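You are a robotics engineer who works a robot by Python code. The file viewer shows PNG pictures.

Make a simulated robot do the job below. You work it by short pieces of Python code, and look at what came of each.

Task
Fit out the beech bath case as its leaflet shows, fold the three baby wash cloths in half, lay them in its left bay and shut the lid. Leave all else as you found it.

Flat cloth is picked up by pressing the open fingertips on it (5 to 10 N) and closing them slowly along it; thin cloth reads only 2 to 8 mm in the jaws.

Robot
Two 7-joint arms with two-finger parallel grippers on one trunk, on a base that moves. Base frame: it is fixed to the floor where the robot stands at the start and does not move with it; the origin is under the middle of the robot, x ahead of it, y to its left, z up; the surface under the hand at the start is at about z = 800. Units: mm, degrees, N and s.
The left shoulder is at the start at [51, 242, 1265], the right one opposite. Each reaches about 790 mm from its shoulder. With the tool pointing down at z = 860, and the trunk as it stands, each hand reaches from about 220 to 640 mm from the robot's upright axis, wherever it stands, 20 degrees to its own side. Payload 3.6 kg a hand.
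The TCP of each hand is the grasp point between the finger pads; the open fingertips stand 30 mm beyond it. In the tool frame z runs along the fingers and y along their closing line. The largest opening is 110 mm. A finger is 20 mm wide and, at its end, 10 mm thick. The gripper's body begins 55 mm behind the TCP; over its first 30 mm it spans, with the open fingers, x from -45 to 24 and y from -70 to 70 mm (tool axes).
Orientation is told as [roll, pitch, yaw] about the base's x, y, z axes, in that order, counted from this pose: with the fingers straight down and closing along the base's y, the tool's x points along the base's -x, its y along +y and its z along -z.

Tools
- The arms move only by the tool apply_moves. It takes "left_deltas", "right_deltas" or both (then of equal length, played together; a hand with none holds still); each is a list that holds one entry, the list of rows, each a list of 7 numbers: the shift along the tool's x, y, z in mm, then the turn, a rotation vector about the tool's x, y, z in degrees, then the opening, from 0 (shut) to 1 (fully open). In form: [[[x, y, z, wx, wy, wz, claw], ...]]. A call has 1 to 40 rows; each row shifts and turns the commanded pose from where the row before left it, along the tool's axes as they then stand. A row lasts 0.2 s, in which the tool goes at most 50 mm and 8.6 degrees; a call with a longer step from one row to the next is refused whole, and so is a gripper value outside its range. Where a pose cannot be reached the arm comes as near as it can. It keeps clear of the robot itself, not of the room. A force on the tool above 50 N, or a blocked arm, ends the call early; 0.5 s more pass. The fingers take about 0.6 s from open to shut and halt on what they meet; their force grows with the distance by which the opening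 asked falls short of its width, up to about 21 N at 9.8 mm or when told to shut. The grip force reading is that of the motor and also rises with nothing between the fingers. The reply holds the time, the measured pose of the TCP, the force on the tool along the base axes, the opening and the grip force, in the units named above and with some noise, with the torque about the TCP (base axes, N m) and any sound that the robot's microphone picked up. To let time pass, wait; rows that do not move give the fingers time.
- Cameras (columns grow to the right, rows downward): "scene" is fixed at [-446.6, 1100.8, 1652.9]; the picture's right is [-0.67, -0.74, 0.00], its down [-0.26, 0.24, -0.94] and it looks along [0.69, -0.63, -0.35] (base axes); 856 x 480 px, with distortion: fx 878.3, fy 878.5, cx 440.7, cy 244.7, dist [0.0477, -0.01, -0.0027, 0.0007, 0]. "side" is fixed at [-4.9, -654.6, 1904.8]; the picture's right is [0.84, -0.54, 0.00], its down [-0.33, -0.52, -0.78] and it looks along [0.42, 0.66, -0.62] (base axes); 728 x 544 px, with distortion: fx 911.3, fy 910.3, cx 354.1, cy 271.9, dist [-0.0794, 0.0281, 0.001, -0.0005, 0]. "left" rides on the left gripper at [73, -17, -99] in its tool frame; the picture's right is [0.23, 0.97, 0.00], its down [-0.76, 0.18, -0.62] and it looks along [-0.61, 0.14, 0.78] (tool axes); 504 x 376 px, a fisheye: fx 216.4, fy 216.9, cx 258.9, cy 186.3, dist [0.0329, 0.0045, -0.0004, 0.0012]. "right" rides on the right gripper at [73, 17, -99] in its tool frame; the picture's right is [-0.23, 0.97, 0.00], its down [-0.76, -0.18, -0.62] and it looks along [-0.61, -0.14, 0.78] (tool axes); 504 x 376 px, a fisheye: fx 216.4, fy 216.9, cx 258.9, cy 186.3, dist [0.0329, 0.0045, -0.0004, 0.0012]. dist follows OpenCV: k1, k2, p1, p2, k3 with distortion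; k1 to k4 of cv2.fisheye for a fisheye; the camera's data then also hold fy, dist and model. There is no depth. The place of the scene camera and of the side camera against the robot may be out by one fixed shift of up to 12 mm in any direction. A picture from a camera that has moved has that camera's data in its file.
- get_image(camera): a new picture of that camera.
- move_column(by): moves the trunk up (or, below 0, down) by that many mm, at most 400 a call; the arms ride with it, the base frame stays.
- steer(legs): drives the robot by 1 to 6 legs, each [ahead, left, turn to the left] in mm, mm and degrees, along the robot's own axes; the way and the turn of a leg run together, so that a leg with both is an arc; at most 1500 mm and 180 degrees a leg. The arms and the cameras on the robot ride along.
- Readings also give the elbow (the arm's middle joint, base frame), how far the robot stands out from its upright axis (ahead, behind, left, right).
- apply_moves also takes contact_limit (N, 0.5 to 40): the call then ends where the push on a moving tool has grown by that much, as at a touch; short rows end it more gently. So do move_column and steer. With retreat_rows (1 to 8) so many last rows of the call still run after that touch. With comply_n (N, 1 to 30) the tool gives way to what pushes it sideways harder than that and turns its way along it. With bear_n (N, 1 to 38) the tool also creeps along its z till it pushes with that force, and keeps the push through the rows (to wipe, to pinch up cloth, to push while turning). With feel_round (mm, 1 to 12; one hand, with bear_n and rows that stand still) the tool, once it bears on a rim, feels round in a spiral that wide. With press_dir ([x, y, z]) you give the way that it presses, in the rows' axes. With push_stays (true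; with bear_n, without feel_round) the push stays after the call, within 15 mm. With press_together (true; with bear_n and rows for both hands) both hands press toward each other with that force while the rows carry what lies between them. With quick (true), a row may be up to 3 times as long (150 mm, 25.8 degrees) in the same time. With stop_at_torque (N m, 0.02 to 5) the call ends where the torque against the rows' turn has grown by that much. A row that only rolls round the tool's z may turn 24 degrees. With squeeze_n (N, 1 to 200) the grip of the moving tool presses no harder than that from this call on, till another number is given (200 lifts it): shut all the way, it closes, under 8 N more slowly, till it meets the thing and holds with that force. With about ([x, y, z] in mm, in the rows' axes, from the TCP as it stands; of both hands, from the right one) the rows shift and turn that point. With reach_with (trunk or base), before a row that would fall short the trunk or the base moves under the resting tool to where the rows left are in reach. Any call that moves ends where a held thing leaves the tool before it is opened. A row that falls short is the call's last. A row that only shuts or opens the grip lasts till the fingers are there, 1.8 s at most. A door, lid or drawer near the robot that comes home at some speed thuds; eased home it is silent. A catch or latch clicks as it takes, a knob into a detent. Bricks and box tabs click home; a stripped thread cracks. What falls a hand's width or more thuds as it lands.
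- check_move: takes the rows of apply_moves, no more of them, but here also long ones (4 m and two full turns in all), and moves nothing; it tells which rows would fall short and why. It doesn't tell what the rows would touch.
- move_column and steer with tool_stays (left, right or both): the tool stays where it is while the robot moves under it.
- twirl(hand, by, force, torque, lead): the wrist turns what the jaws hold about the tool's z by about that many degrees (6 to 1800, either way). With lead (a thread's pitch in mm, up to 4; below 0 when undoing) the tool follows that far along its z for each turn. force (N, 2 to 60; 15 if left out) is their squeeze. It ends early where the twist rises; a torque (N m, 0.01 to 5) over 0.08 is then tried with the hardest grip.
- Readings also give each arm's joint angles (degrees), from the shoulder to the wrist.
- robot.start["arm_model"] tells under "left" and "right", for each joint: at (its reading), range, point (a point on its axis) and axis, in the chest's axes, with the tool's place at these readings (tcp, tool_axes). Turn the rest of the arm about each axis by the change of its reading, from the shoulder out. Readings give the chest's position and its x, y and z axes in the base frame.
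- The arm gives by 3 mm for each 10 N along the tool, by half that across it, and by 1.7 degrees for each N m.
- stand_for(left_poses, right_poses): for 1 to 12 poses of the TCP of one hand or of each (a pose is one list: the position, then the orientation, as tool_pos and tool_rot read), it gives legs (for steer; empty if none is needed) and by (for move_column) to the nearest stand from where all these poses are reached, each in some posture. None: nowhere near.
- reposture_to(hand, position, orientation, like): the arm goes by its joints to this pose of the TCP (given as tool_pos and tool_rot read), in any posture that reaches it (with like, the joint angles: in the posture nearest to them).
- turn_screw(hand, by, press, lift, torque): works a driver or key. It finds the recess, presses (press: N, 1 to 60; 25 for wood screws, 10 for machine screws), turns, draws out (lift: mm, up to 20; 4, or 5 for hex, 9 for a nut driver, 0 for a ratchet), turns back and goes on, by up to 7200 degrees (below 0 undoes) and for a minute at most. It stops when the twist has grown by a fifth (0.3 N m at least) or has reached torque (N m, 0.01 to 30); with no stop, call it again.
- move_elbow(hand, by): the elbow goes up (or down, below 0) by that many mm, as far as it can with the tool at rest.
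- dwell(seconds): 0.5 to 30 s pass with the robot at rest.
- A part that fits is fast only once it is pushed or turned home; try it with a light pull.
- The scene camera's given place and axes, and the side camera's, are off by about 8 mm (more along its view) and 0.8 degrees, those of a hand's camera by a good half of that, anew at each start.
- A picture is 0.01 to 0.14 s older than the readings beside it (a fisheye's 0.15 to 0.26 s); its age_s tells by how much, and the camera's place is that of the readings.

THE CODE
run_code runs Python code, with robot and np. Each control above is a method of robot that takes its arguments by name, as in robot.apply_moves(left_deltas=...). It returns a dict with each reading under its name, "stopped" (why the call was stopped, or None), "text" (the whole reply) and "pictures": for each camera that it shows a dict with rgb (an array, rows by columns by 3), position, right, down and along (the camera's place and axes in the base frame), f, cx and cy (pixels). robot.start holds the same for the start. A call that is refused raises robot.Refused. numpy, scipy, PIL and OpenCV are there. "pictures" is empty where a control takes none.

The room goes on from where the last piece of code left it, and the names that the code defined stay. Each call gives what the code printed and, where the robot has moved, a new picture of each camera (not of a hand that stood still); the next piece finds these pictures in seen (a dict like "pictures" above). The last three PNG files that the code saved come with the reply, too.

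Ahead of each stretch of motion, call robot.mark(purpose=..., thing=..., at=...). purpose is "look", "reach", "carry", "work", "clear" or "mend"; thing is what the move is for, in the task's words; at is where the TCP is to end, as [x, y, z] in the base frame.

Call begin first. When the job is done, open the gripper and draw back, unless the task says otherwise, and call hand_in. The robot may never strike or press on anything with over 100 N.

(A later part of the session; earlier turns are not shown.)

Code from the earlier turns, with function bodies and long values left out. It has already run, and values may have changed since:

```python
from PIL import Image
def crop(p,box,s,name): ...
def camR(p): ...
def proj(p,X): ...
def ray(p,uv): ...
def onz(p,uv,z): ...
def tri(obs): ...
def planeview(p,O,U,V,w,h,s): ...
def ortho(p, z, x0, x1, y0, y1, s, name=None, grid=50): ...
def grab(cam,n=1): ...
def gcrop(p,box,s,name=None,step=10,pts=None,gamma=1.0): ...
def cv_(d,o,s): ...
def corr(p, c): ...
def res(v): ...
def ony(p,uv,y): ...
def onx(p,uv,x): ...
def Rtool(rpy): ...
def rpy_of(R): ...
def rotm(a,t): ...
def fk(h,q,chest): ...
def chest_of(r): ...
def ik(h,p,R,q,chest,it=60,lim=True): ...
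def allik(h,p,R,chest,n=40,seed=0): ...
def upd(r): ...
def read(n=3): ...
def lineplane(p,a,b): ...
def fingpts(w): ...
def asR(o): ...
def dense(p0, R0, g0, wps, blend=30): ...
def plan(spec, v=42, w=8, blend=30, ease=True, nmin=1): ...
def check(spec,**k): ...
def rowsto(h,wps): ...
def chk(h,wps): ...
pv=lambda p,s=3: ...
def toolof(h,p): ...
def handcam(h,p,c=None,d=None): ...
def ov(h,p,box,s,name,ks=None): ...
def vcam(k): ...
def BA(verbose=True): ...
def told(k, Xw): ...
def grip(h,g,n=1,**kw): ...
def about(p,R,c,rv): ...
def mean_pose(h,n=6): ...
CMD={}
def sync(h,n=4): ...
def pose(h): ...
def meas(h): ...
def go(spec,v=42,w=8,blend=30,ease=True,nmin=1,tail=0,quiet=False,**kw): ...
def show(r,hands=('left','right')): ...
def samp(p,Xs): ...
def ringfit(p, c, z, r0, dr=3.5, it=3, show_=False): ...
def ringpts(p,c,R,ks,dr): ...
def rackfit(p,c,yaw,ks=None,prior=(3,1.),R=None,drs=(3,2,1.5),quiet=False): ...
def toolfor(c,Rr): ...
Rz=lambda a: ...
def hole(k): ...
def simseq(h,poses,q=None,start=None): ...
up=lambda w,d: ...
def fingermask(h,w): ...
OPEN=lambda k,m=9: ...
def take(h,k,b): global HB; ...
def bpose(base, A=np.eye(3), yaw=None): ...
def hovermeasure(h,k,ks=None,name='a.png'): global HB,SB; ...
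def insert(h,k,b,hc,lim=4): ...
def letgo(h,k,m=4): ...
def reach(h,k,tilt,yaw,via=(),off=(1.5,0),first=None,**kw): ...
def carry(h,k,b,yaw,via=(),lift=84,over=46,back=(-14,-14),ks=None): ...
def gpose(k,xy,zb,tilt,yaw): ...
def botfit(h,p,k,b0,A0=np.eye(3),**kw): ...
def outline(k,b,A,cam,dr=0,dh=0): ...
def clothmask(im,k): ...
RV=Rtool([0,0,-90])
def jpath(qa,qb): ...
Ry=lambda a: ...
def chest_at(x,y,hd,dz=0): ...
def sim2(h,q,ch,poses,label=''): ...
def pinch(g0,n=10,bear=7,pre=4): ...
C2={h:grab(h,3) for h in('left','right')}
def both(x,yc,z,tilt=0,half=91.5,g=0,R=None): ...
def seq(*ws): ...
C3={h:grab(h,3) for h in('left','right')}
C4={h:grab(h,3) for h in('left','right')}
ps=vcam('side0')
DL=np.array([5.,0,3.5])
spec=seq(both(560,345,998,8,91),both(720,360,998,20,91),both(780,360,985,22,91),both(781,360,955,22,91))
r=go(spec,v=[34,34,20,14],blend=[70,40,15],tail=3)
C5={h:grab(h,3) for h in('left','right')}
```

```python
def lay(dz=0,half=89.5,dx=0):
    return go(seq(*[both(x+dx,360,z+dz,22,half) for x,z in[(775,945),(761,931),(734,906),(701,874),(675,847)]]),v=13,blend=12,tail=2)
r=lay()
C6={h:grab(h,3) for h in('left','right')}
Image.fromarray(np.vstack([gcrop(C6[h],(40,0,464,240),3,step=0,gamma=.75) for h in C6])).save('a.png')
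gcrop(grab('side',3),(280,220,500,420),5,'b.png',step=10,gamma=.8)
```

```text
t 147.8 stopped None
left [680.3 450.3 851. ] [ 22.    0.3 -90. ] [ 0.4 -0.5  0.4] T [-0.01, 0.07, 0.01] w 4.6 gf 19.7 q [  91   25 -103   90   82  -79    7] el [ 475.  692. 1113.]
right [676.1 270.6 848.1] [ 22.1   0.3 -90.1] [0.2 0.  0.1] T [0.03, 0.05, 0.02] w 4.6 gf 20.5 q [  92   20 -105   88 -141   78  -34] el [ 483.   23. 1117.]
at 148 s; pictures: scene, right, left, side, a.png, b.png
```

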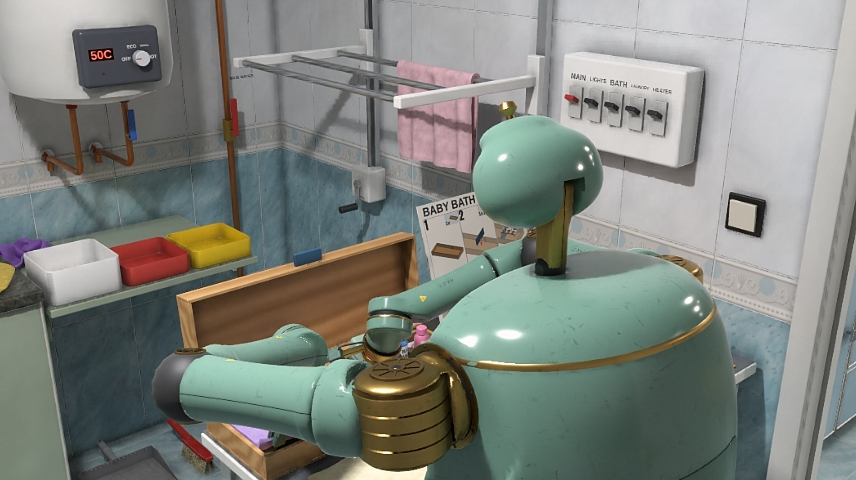

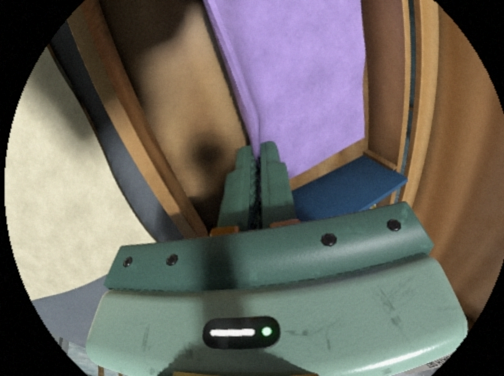

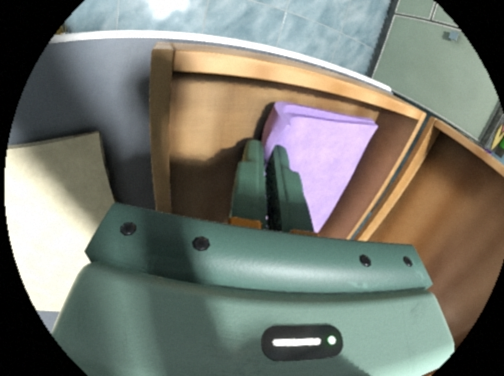

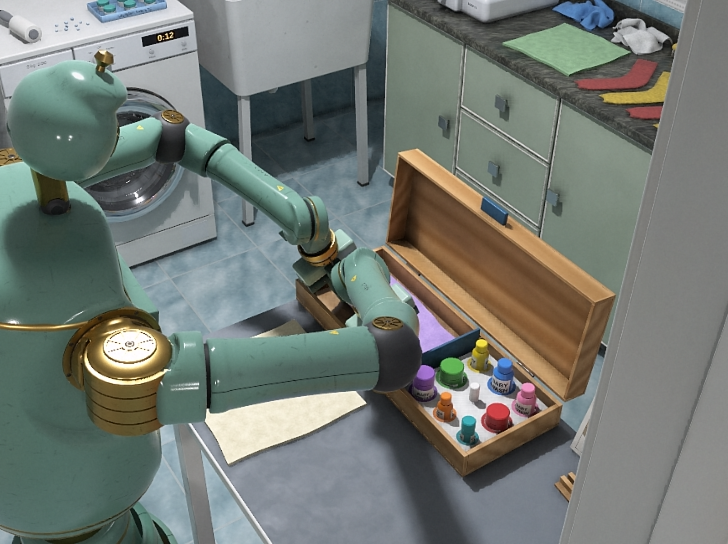

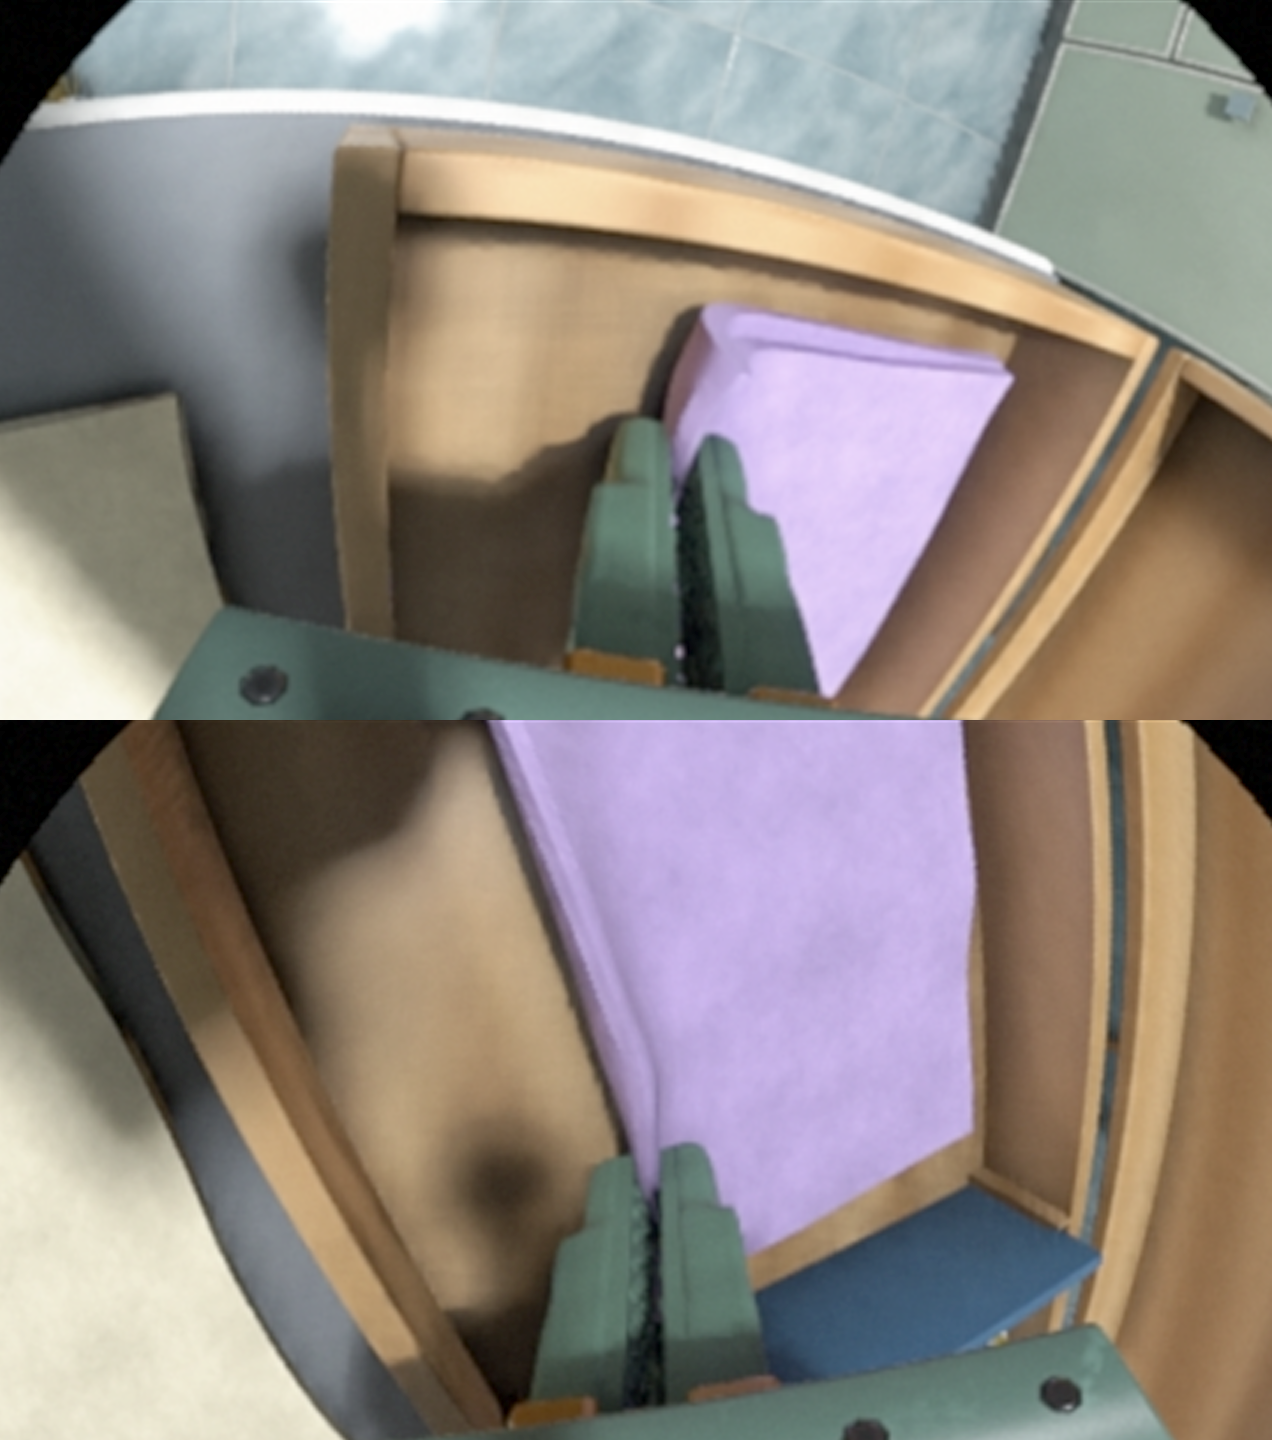

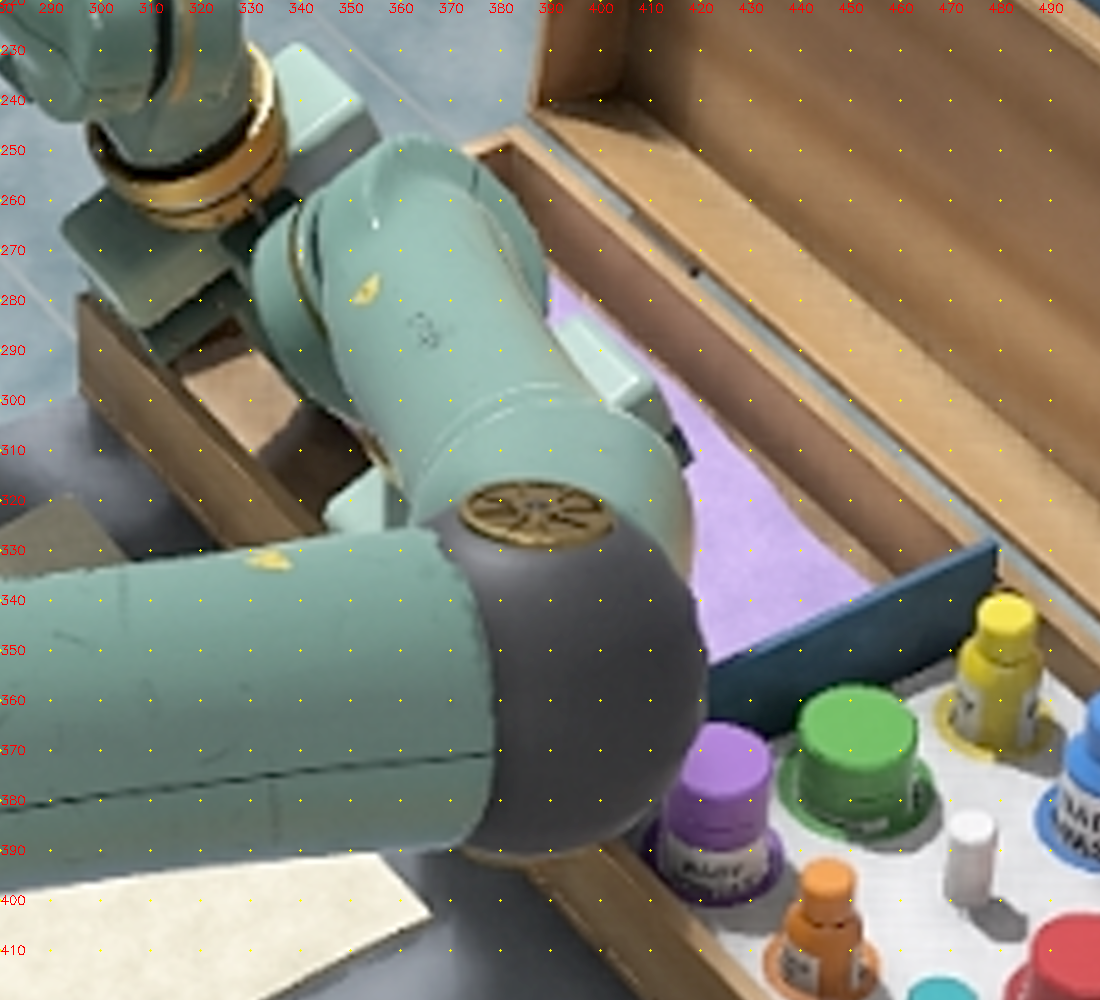

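```python
robot.mark(purpose='clear',thing='purple wash cloth',at=[660,270,900])
r=grip(('left','right'),.22)
robot.mark(purpose='reach',thing='cream wash cloth',at=[460,334,832])
spec=seq(both(657,360,905,22,89.5,.25),both(570,348,925,12,90,.45),both(462,335,900,0,91,.55))
r=go(spec,v=[22,40,40],blend=[22,50],tail=2)
C7={h:grab(h,4) for h in('left','right')}
for h in C7: CMD[h]=toolof(h,C7[h])
a=ortho(handcam('left',C7['left']),805.5,290,640,270,530,2.6,None,grid=20);b_=ortho(handcam('right',C7['right']),801.5,290,640,120,380,2.6,None,grid=20)
Image.fromarray(np.hstack([a,b_])).save('a.png')
gcrop(grab('side',4),(280,220,500,420),5,'b.png',step=0,gamma=.9)
```

```text
t 148.4 stopped None
left [680.1 450.5 850.8] [ 22.    0.3 -90. ] [ 0.2 -0.2  0.4] T [0.02, 0.04, 0.01] w 24.6 gf 0.0 q [  91   25 -103   90   82  -79    7] el [ 475.  693. 1112.]
right [675.7 270.6 847.8] [ 22.    0.3 -90.1] [ 0.2 -0.2 -0.1] T [0.02, 0.02, 0.0] w 24.6 gf 0.1 q [  92   20 -105   88 -141   78  -34] el [ 483.   23. 1117.]
t 150.7 stopped None
left [466.6 427.2 904.3] [  0.    0.2 -90.2] [0.4 0.2 0.1] T [-0.02, 0.07, 0.0] w 58.9 gf 0.0 q [ 102   28 -107  124  110  -91   34] el [ 474.  706. 1169.]
right [462.5 244.5 900.6] [  0.2   0.3 -90.1] [ 0.5 -0.5 -0.2] T [0.06, 0.09, 0.01] w 61.4 gf 0.1 q [  97   33 -102  127 -130   96  -23] el [ 460.  -41. 1144.]
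at 151 s; pictures: scene, right, left, side, a.png, b.png
```

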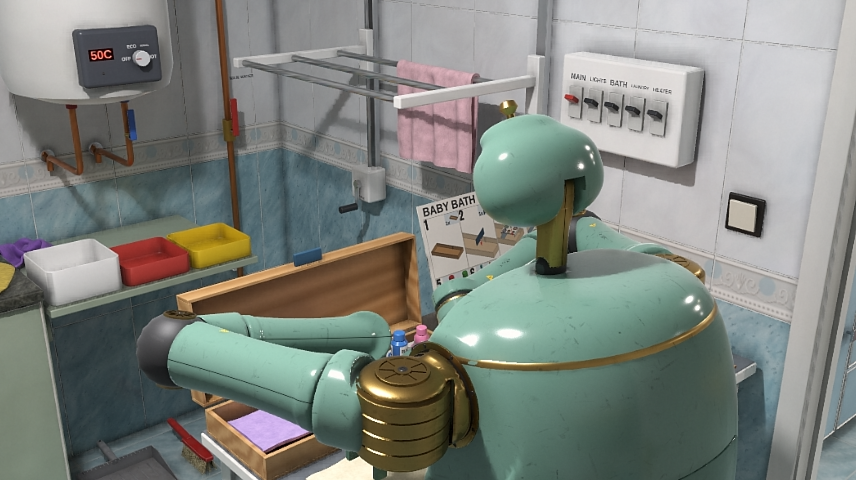

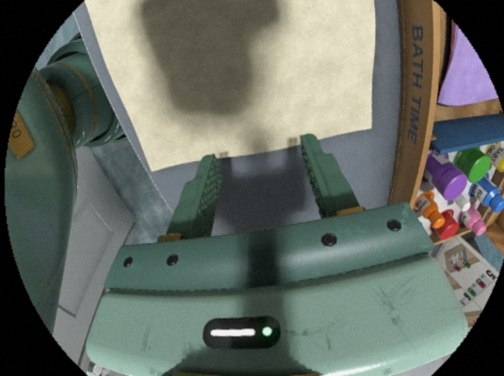

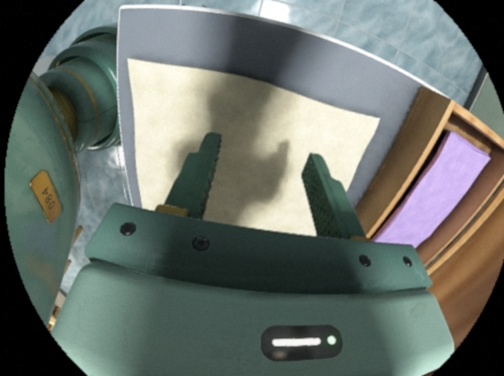

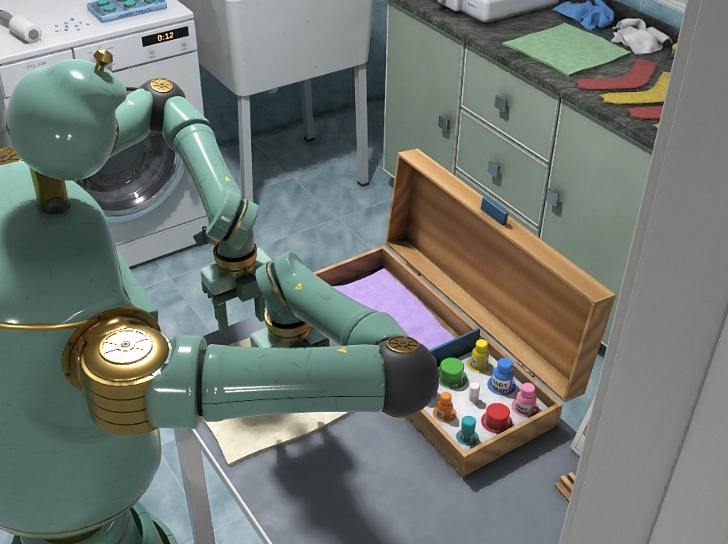

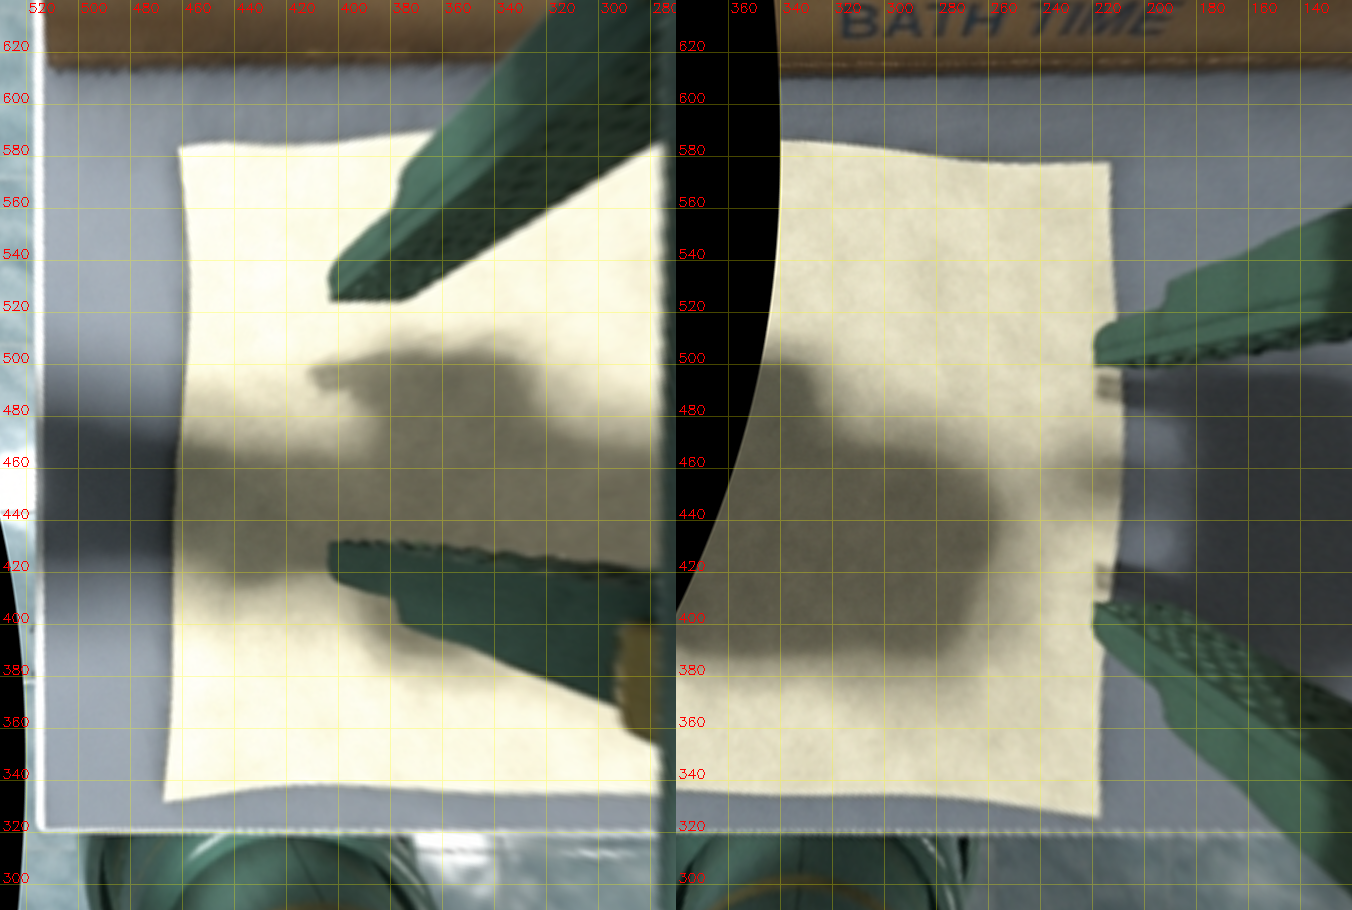

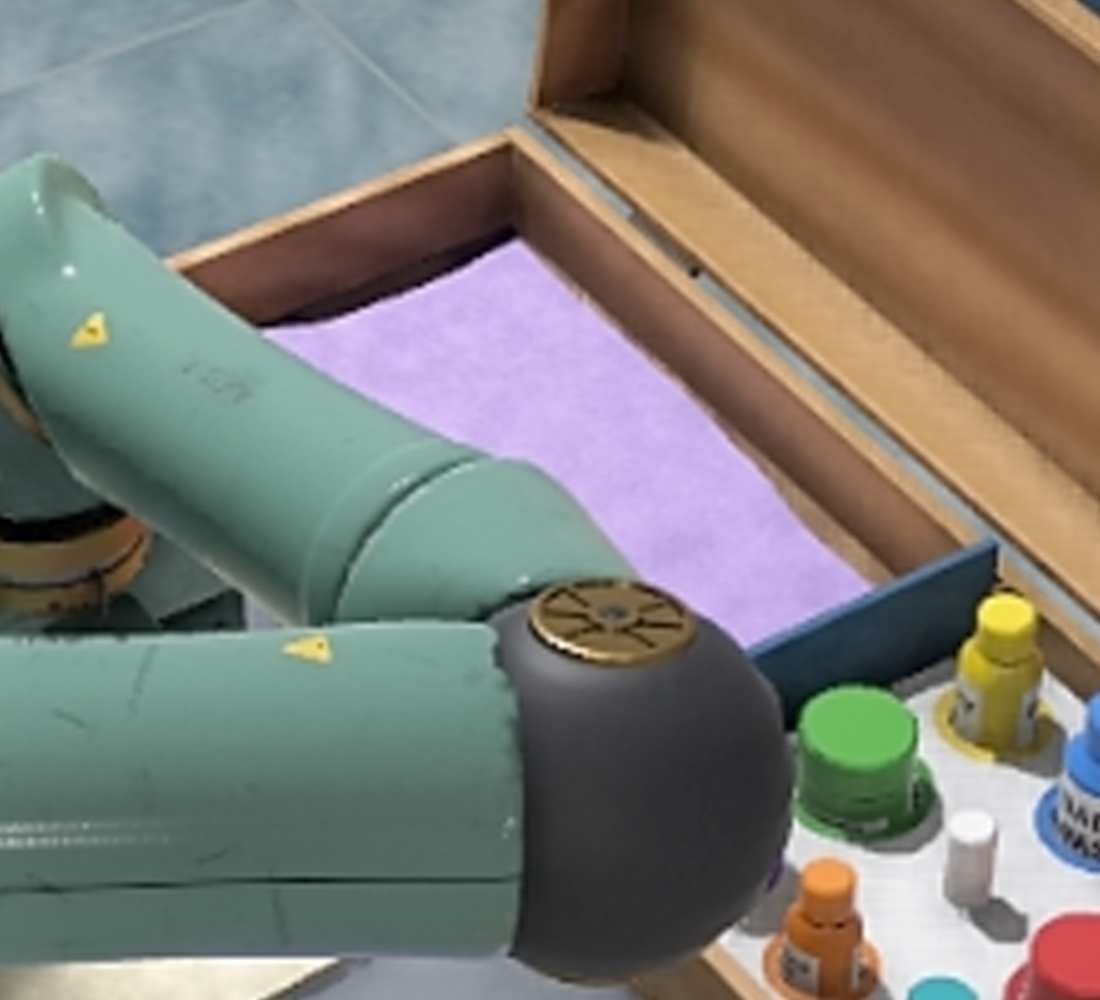

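```python
import inspect
from PIL import Image
for c in ('left','right','side'):
    p=grab(c,2)
    Image.fromarray(np.asarray(p['rgb']).astype(np.uint8)).save(f'/tmp/now_{c}.png')
```

```text
at 151 s; pictures: now_left.png, now_right.png, now_side.png
```

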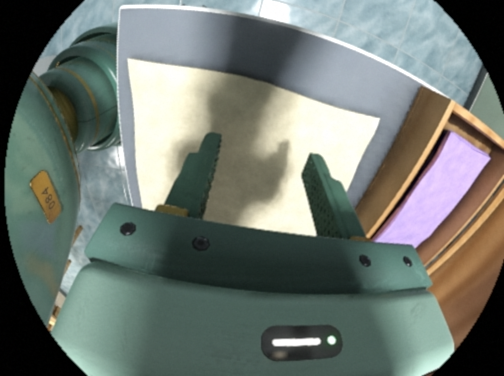

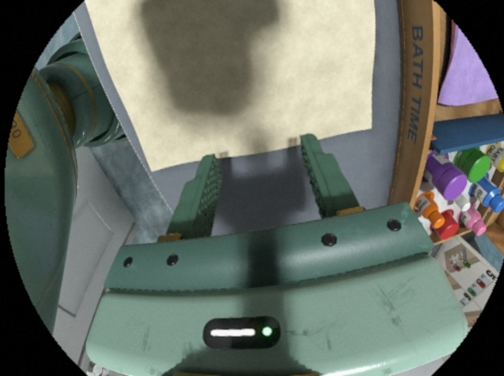

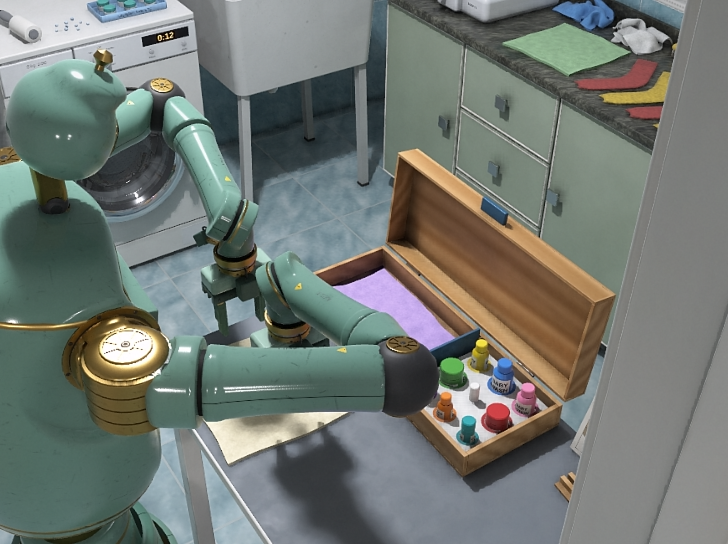

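```python
robot.mark(purpose='reach',thing='cream wash cloth',at=[454.5,244.5,832])
go({'left':[(np.array([461.3,425,838.5]),RV,.55)],'right':[(np.array([454.5,244.5,835.]),RV,.55)]},v=26)
robot.mark(purpose='work',thing='cream wash cloth (pinch it on its midline)',at=[454.5,244.5,831])
r=pinch(.55)
for h in ('left','right'):
    CMD[h]=toolof(h,grab(h,3)); print(h,CMD[h][0],rpy_of(CMD[h][1]))
```

```text
t 151.9 stopped None
left [461.4 425.  838. ] [ -0.1   0.1 -90.1] [0.2 0.  0.2] T [-0.02, 0.03, 0.0] w 58.9 gf 0.0 q [  93   26 -111  120   98  -87   34] el [ 473.  699. 1120.]
right [454.1 244.5 834.8] [  0.    0.2 -90.1] [ 0.3 -0.2 -0.1] T [0.03, 0.06, 0.0] w 61.4 gf 0.1 q [  89   31 -108  124 -138   91  -20] el [ 458.  -35. 1104.]
t 161.9 stopped None
left [462.  425.  835.8] [  0.2   0.  -90. ] [ 1.6 -1.4  7.5] T [-0.01, 0.03, 0.01] w 5.3 gf 13.7 q [  92   26 -111  120   97  -87   34] el [ 473.  699. 1118.]
right [453.1 245.2 832.2] [  0.    0.1 -90.1] [-2.3  1.   6.1] T [0.02, 0.13, 0.02] w 7.6 gf 6.8 q [  89   31 -108  124 -138   90  -20] el [ 458.  -34. 1102.]
left [461.7 424.8 836.1] [  0.2  -0.2 -90. ]
right [453.1 244.8 831.8] [ -0.   -0.  -89.9]
at 162 s; pictures: scene, right, left, side
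```

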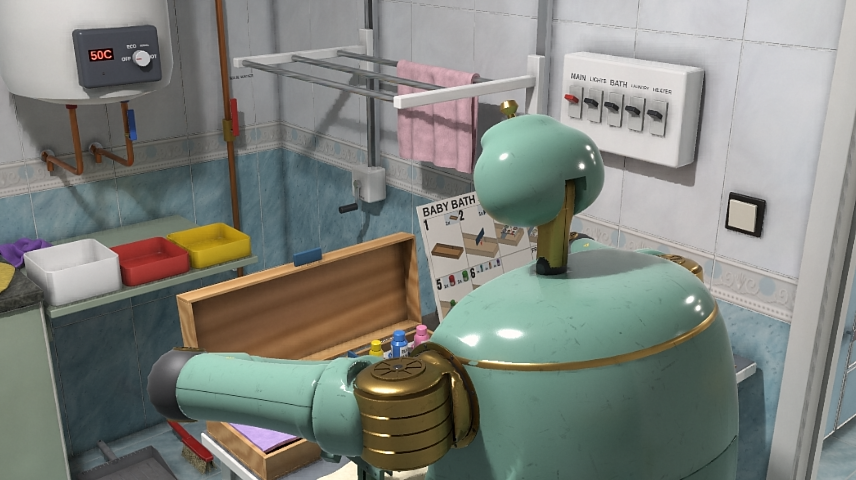

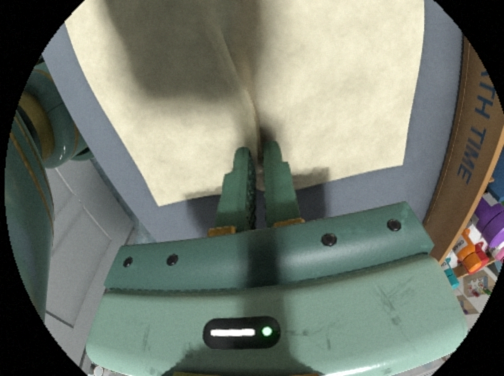

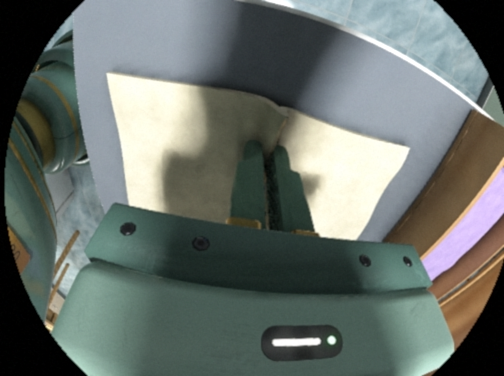

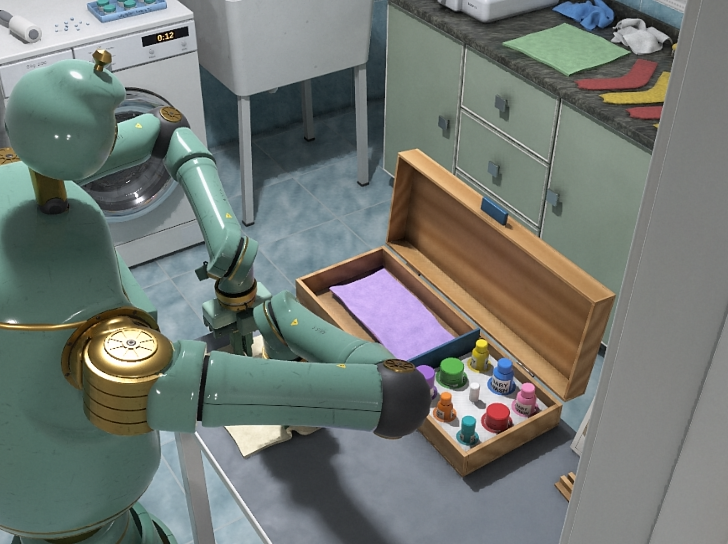

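```python
robot.mark(purpose='work',thing='cream wash cloth (lift it so it folds in half)',at=[485,245,985])
r=go(seq(both(455,335,870,0,90),both(485,335,985,0,89.5)),v=[12,24],blend=30,tail=2)
```

```text
t 164.4 stopped None
left [489.8 423.9 985.3] [ -0.2   0.4 -90.1] [ 0.  -0.1 -0.4] T [-0.02, 0.02, 0.0] w 5.3 gf 13.5 q [ 113   28 -102  121  126  -95   30] el [ 467.  707. 1228.]
right [486.1 244.9 983. ] [  0.1   0.  -90.2] [ 0.5  0.  -0.3] T [0.04, 0.08, 0.01] w 6.2 gf 4.3 q [ 107   33  -96  124 -118  103  -31] el [ 459.  -42. 1196.]
at 165 s; pictures: scene, right, left, side
```

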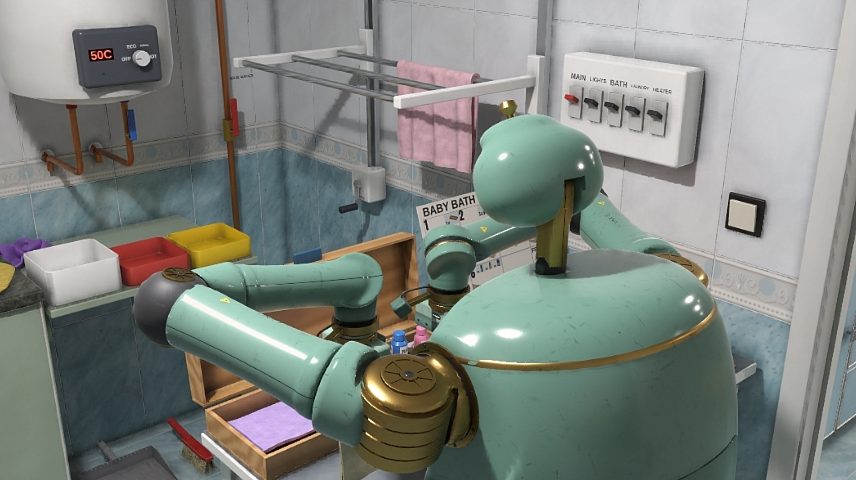

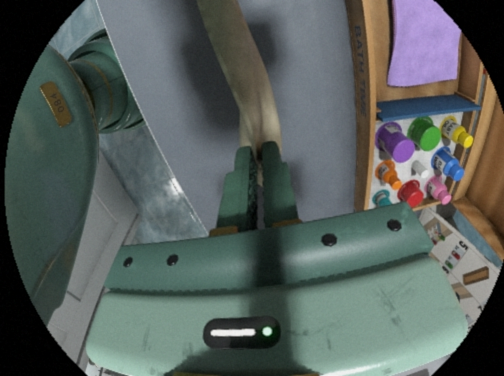

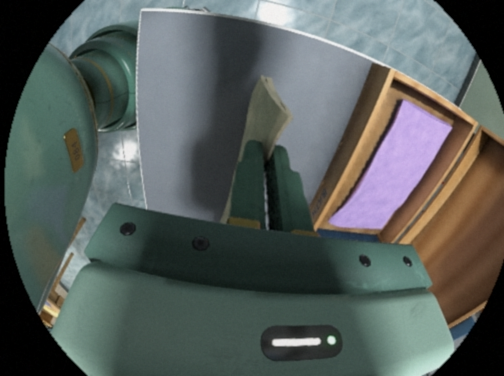

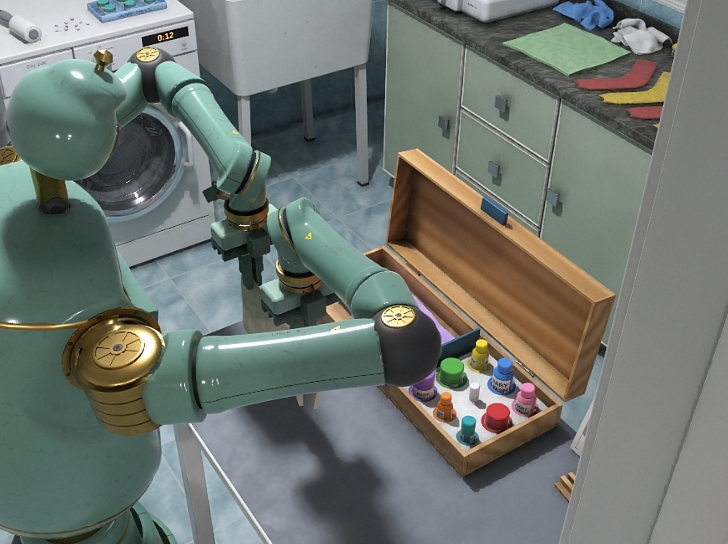

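```python
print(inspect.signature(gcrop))
p=grab('side',4); gcrop(p,(220,240,400,430),5,'/tmp/a.png')
p=grab('left',4); gcrop(p,(200,50,340,240),5,'/tmp/b.png')
p=grab('scene',4); gcrop(p,(200,380,420,480),5,'/tmp/c.png')
```

```text
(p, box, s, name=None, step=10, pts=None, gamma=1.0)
at 167 s; pictures: a.png, b.png, c.png
```

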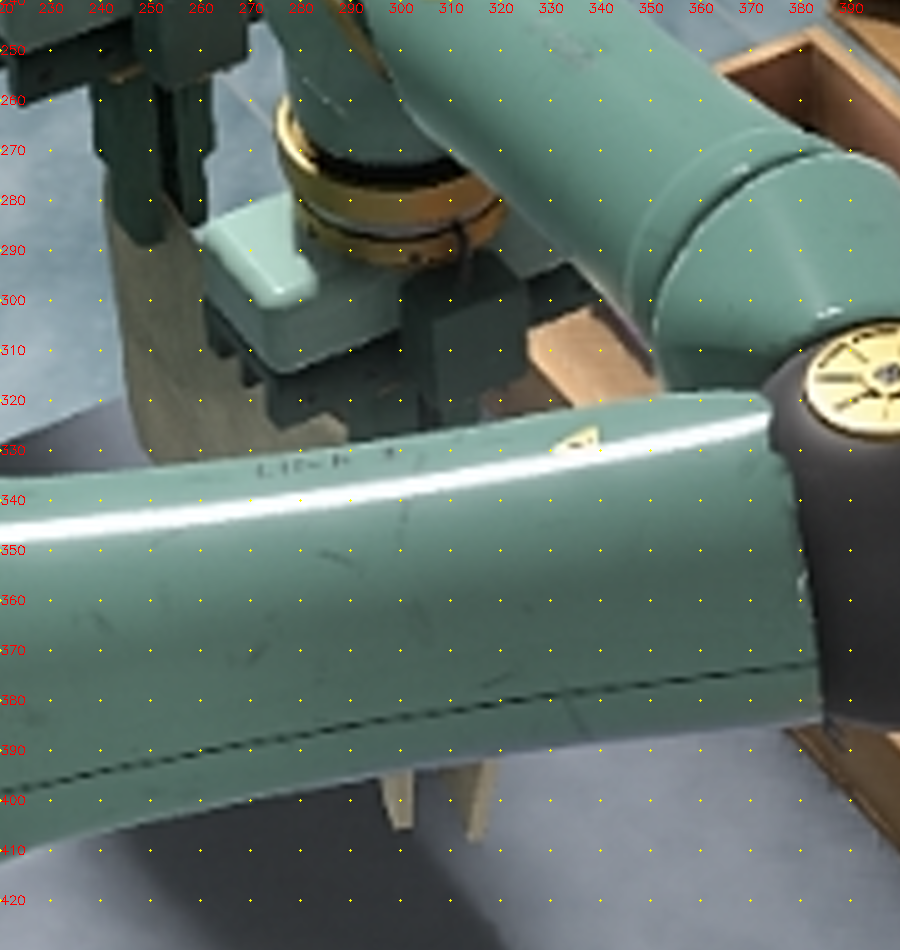

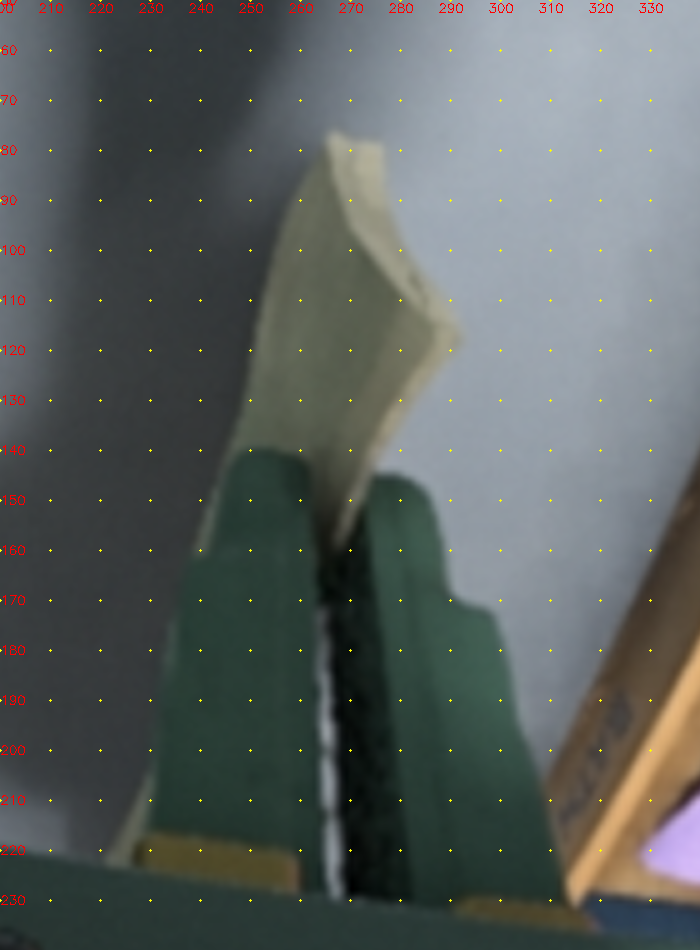

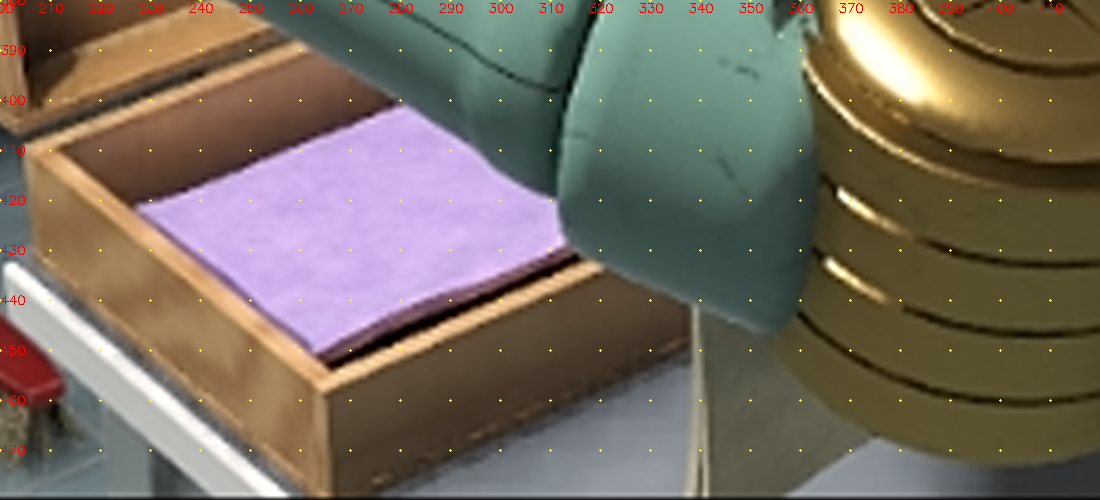

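```python
robot.mark(purpose='carry',thing='cream wash cloth (to the left bay)',at=[675,270,857])
r=go(seq(both(560,345,1002,8,89),both(720,360,1002,20,88.5),both(779,360,992,22,88.5),both(780,360,965,22,88.5)),v=[34,34,20,14],blend=[70,40,15],tail=3)
```

```text
t 170.5 stopped None
left [784.8 447.8 964.6] [ 21.8   0.4 -89.9] [ 0.2 -2.   0.3] T [-0.01, 0.09, 0.0] w 4.8 gf 12.9 q [ 99  14 -94  60  99 -86 -16] el [ 494.  634. 1159.]
right [781.8 269.2 962.7] [ 21.8   0.2 -90.2] [ 0.1  1.5 -0.2] T [0.07, 0.04, 0.03] w 6.2 gf 3.3 q [ 101   10  -99   58 -124   82  -62] el [ 495.   77. 1170.]
at 171 s; pictures: scene, right, left, side
```

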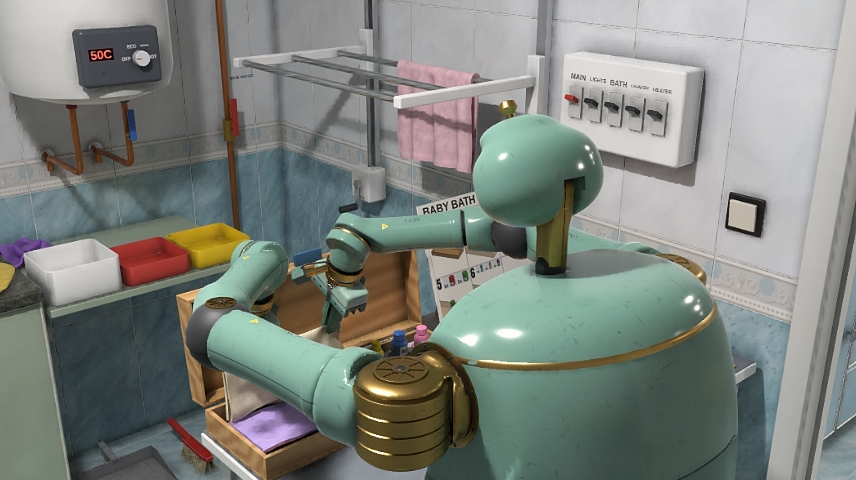

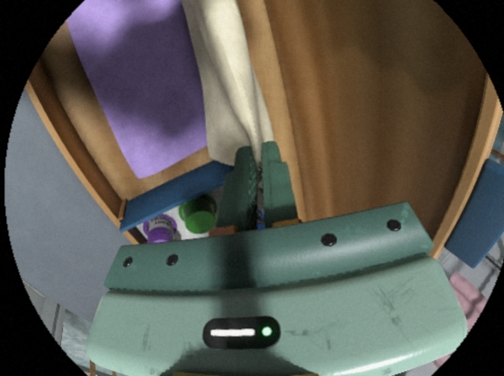

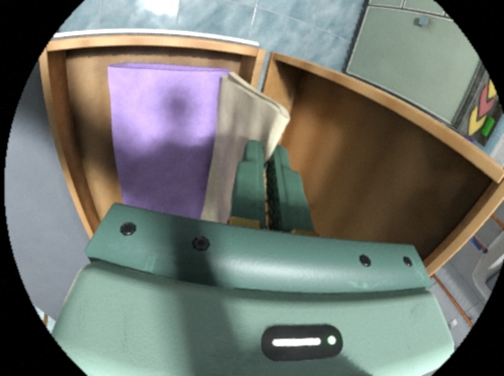

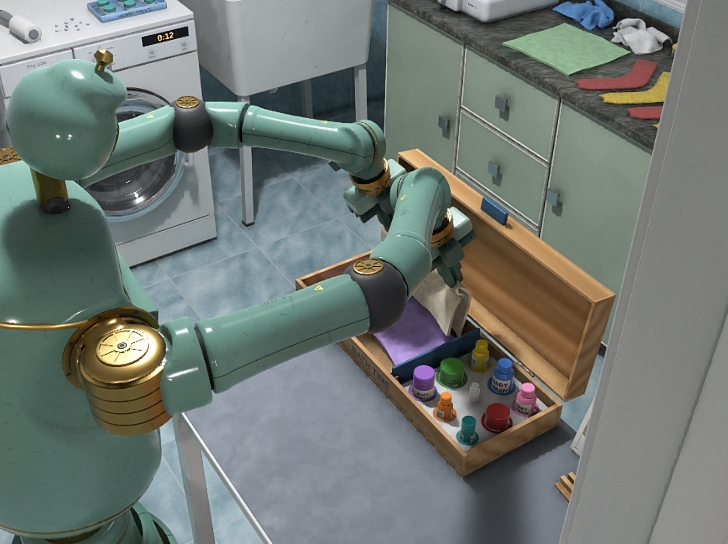

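```python
p=grab('side',4); gcrop(p,(370,240,510,380),6,'/tmp/a.png',gamma=.8)
p=grab('right',4); gcrop(p,(130,0,330,230),4,'/tmp/b.png',gamma=.8)
p=grab('scene',4); gcrop(p,(190,340,340,480),6,'/tmp/c.png',gamma=.8)
```

```text
at 171 s; pictures: a.png, b.png, c.png
```

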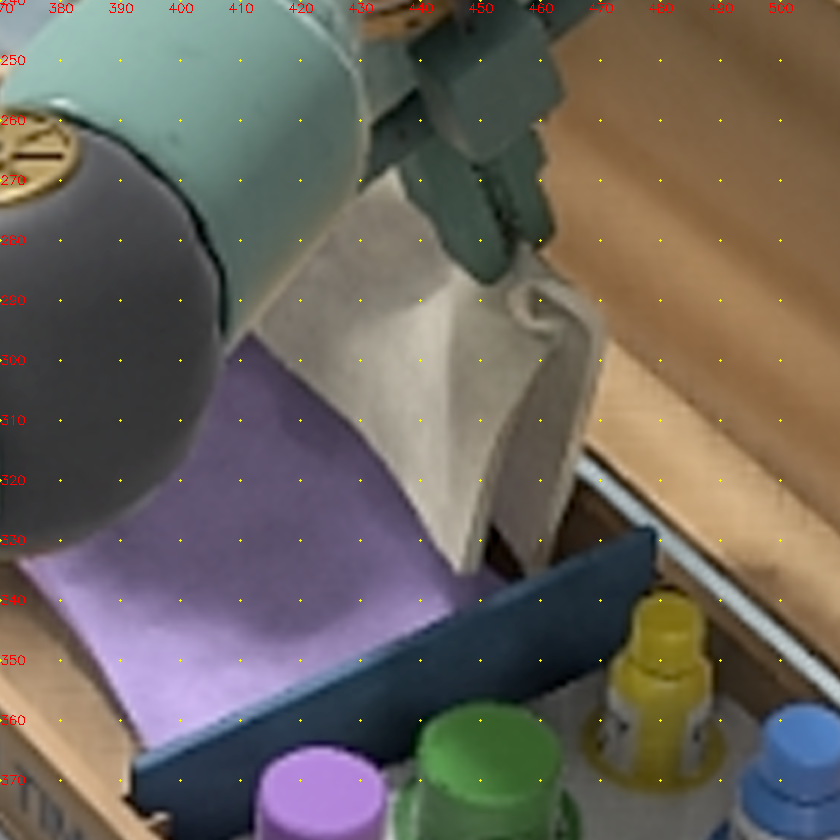

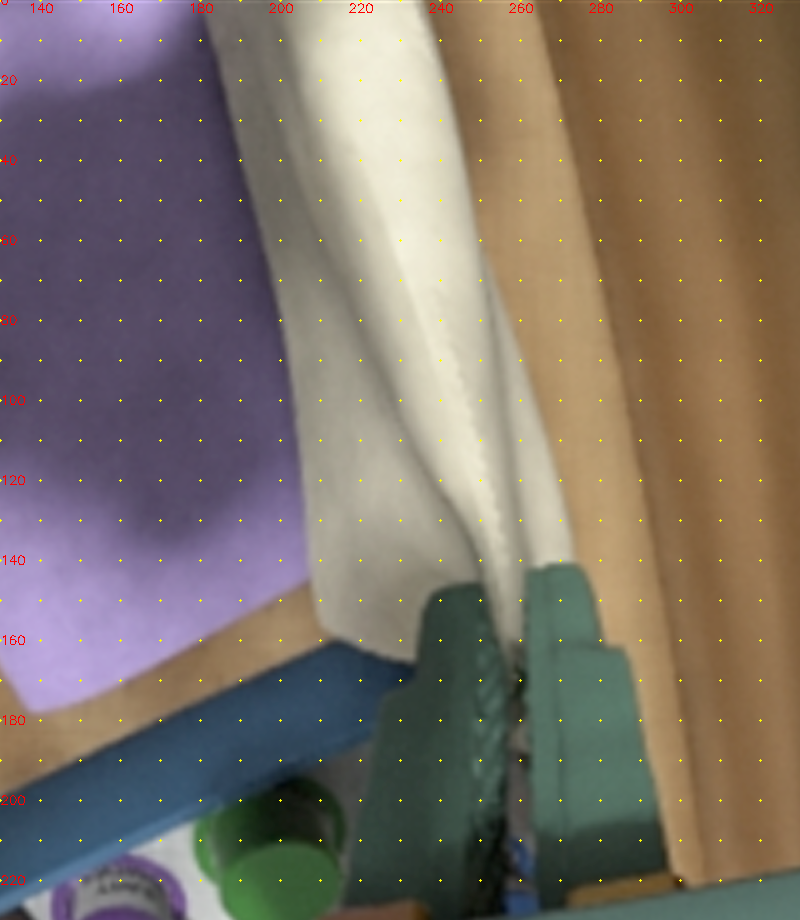

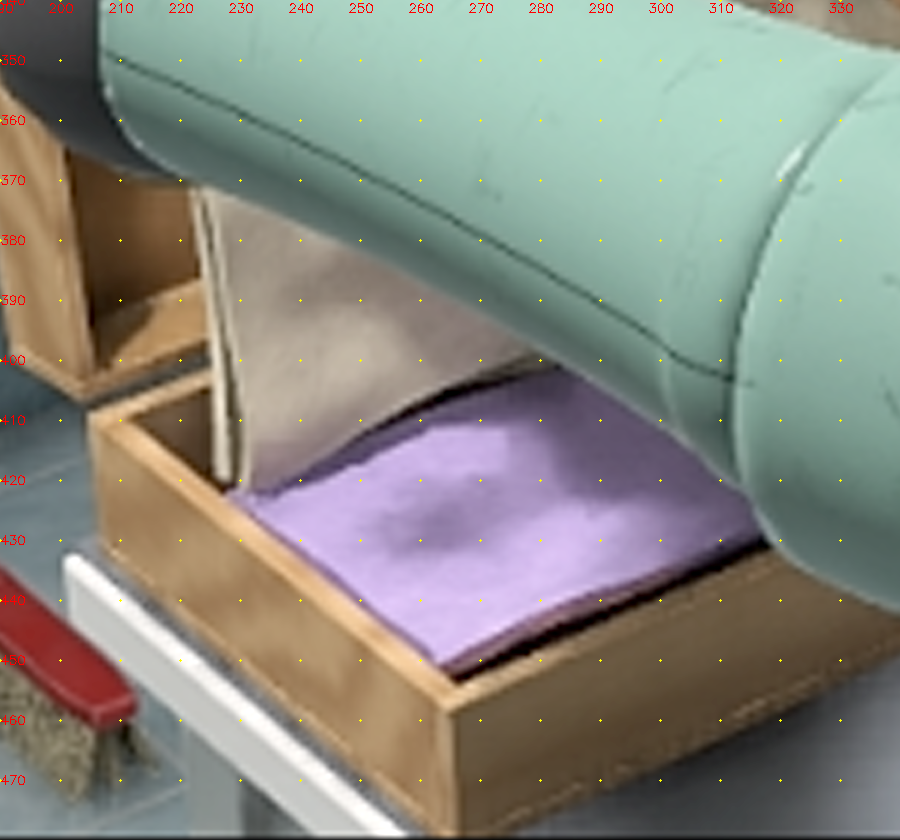

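```python
r=go(seq(*[both(x,y,z+9,22,88) for x,y,z in[(774,360.5,945),(760,361,931),(733,362,906),(700,362,874),(673,362,847)]]),v=13,blend=12,tail=2)
```

```text
t 174.4 stopped None
left [677.9 450.4 856.6] [ 21.8   0.6 -89.7] [-0.3 -0.6  2.2] T [0.03, 0.06, 0.0] w 5.1 gf 13.3 q [  91   25 -102   91   83  -80    8] el [ 475.  693. 1115.]
right [674.5 272.2 854.2] [ 21.9   0.2 -90.2] [1.  0.5 1.5] T [0.0, 0.01, 0.02] w 6.4 gf 4.7 q [  92   20 -105   88 -141   79  -34] el [ 483.   23. 1119.]
at 174 s; pictures: scene, right, left, side
```

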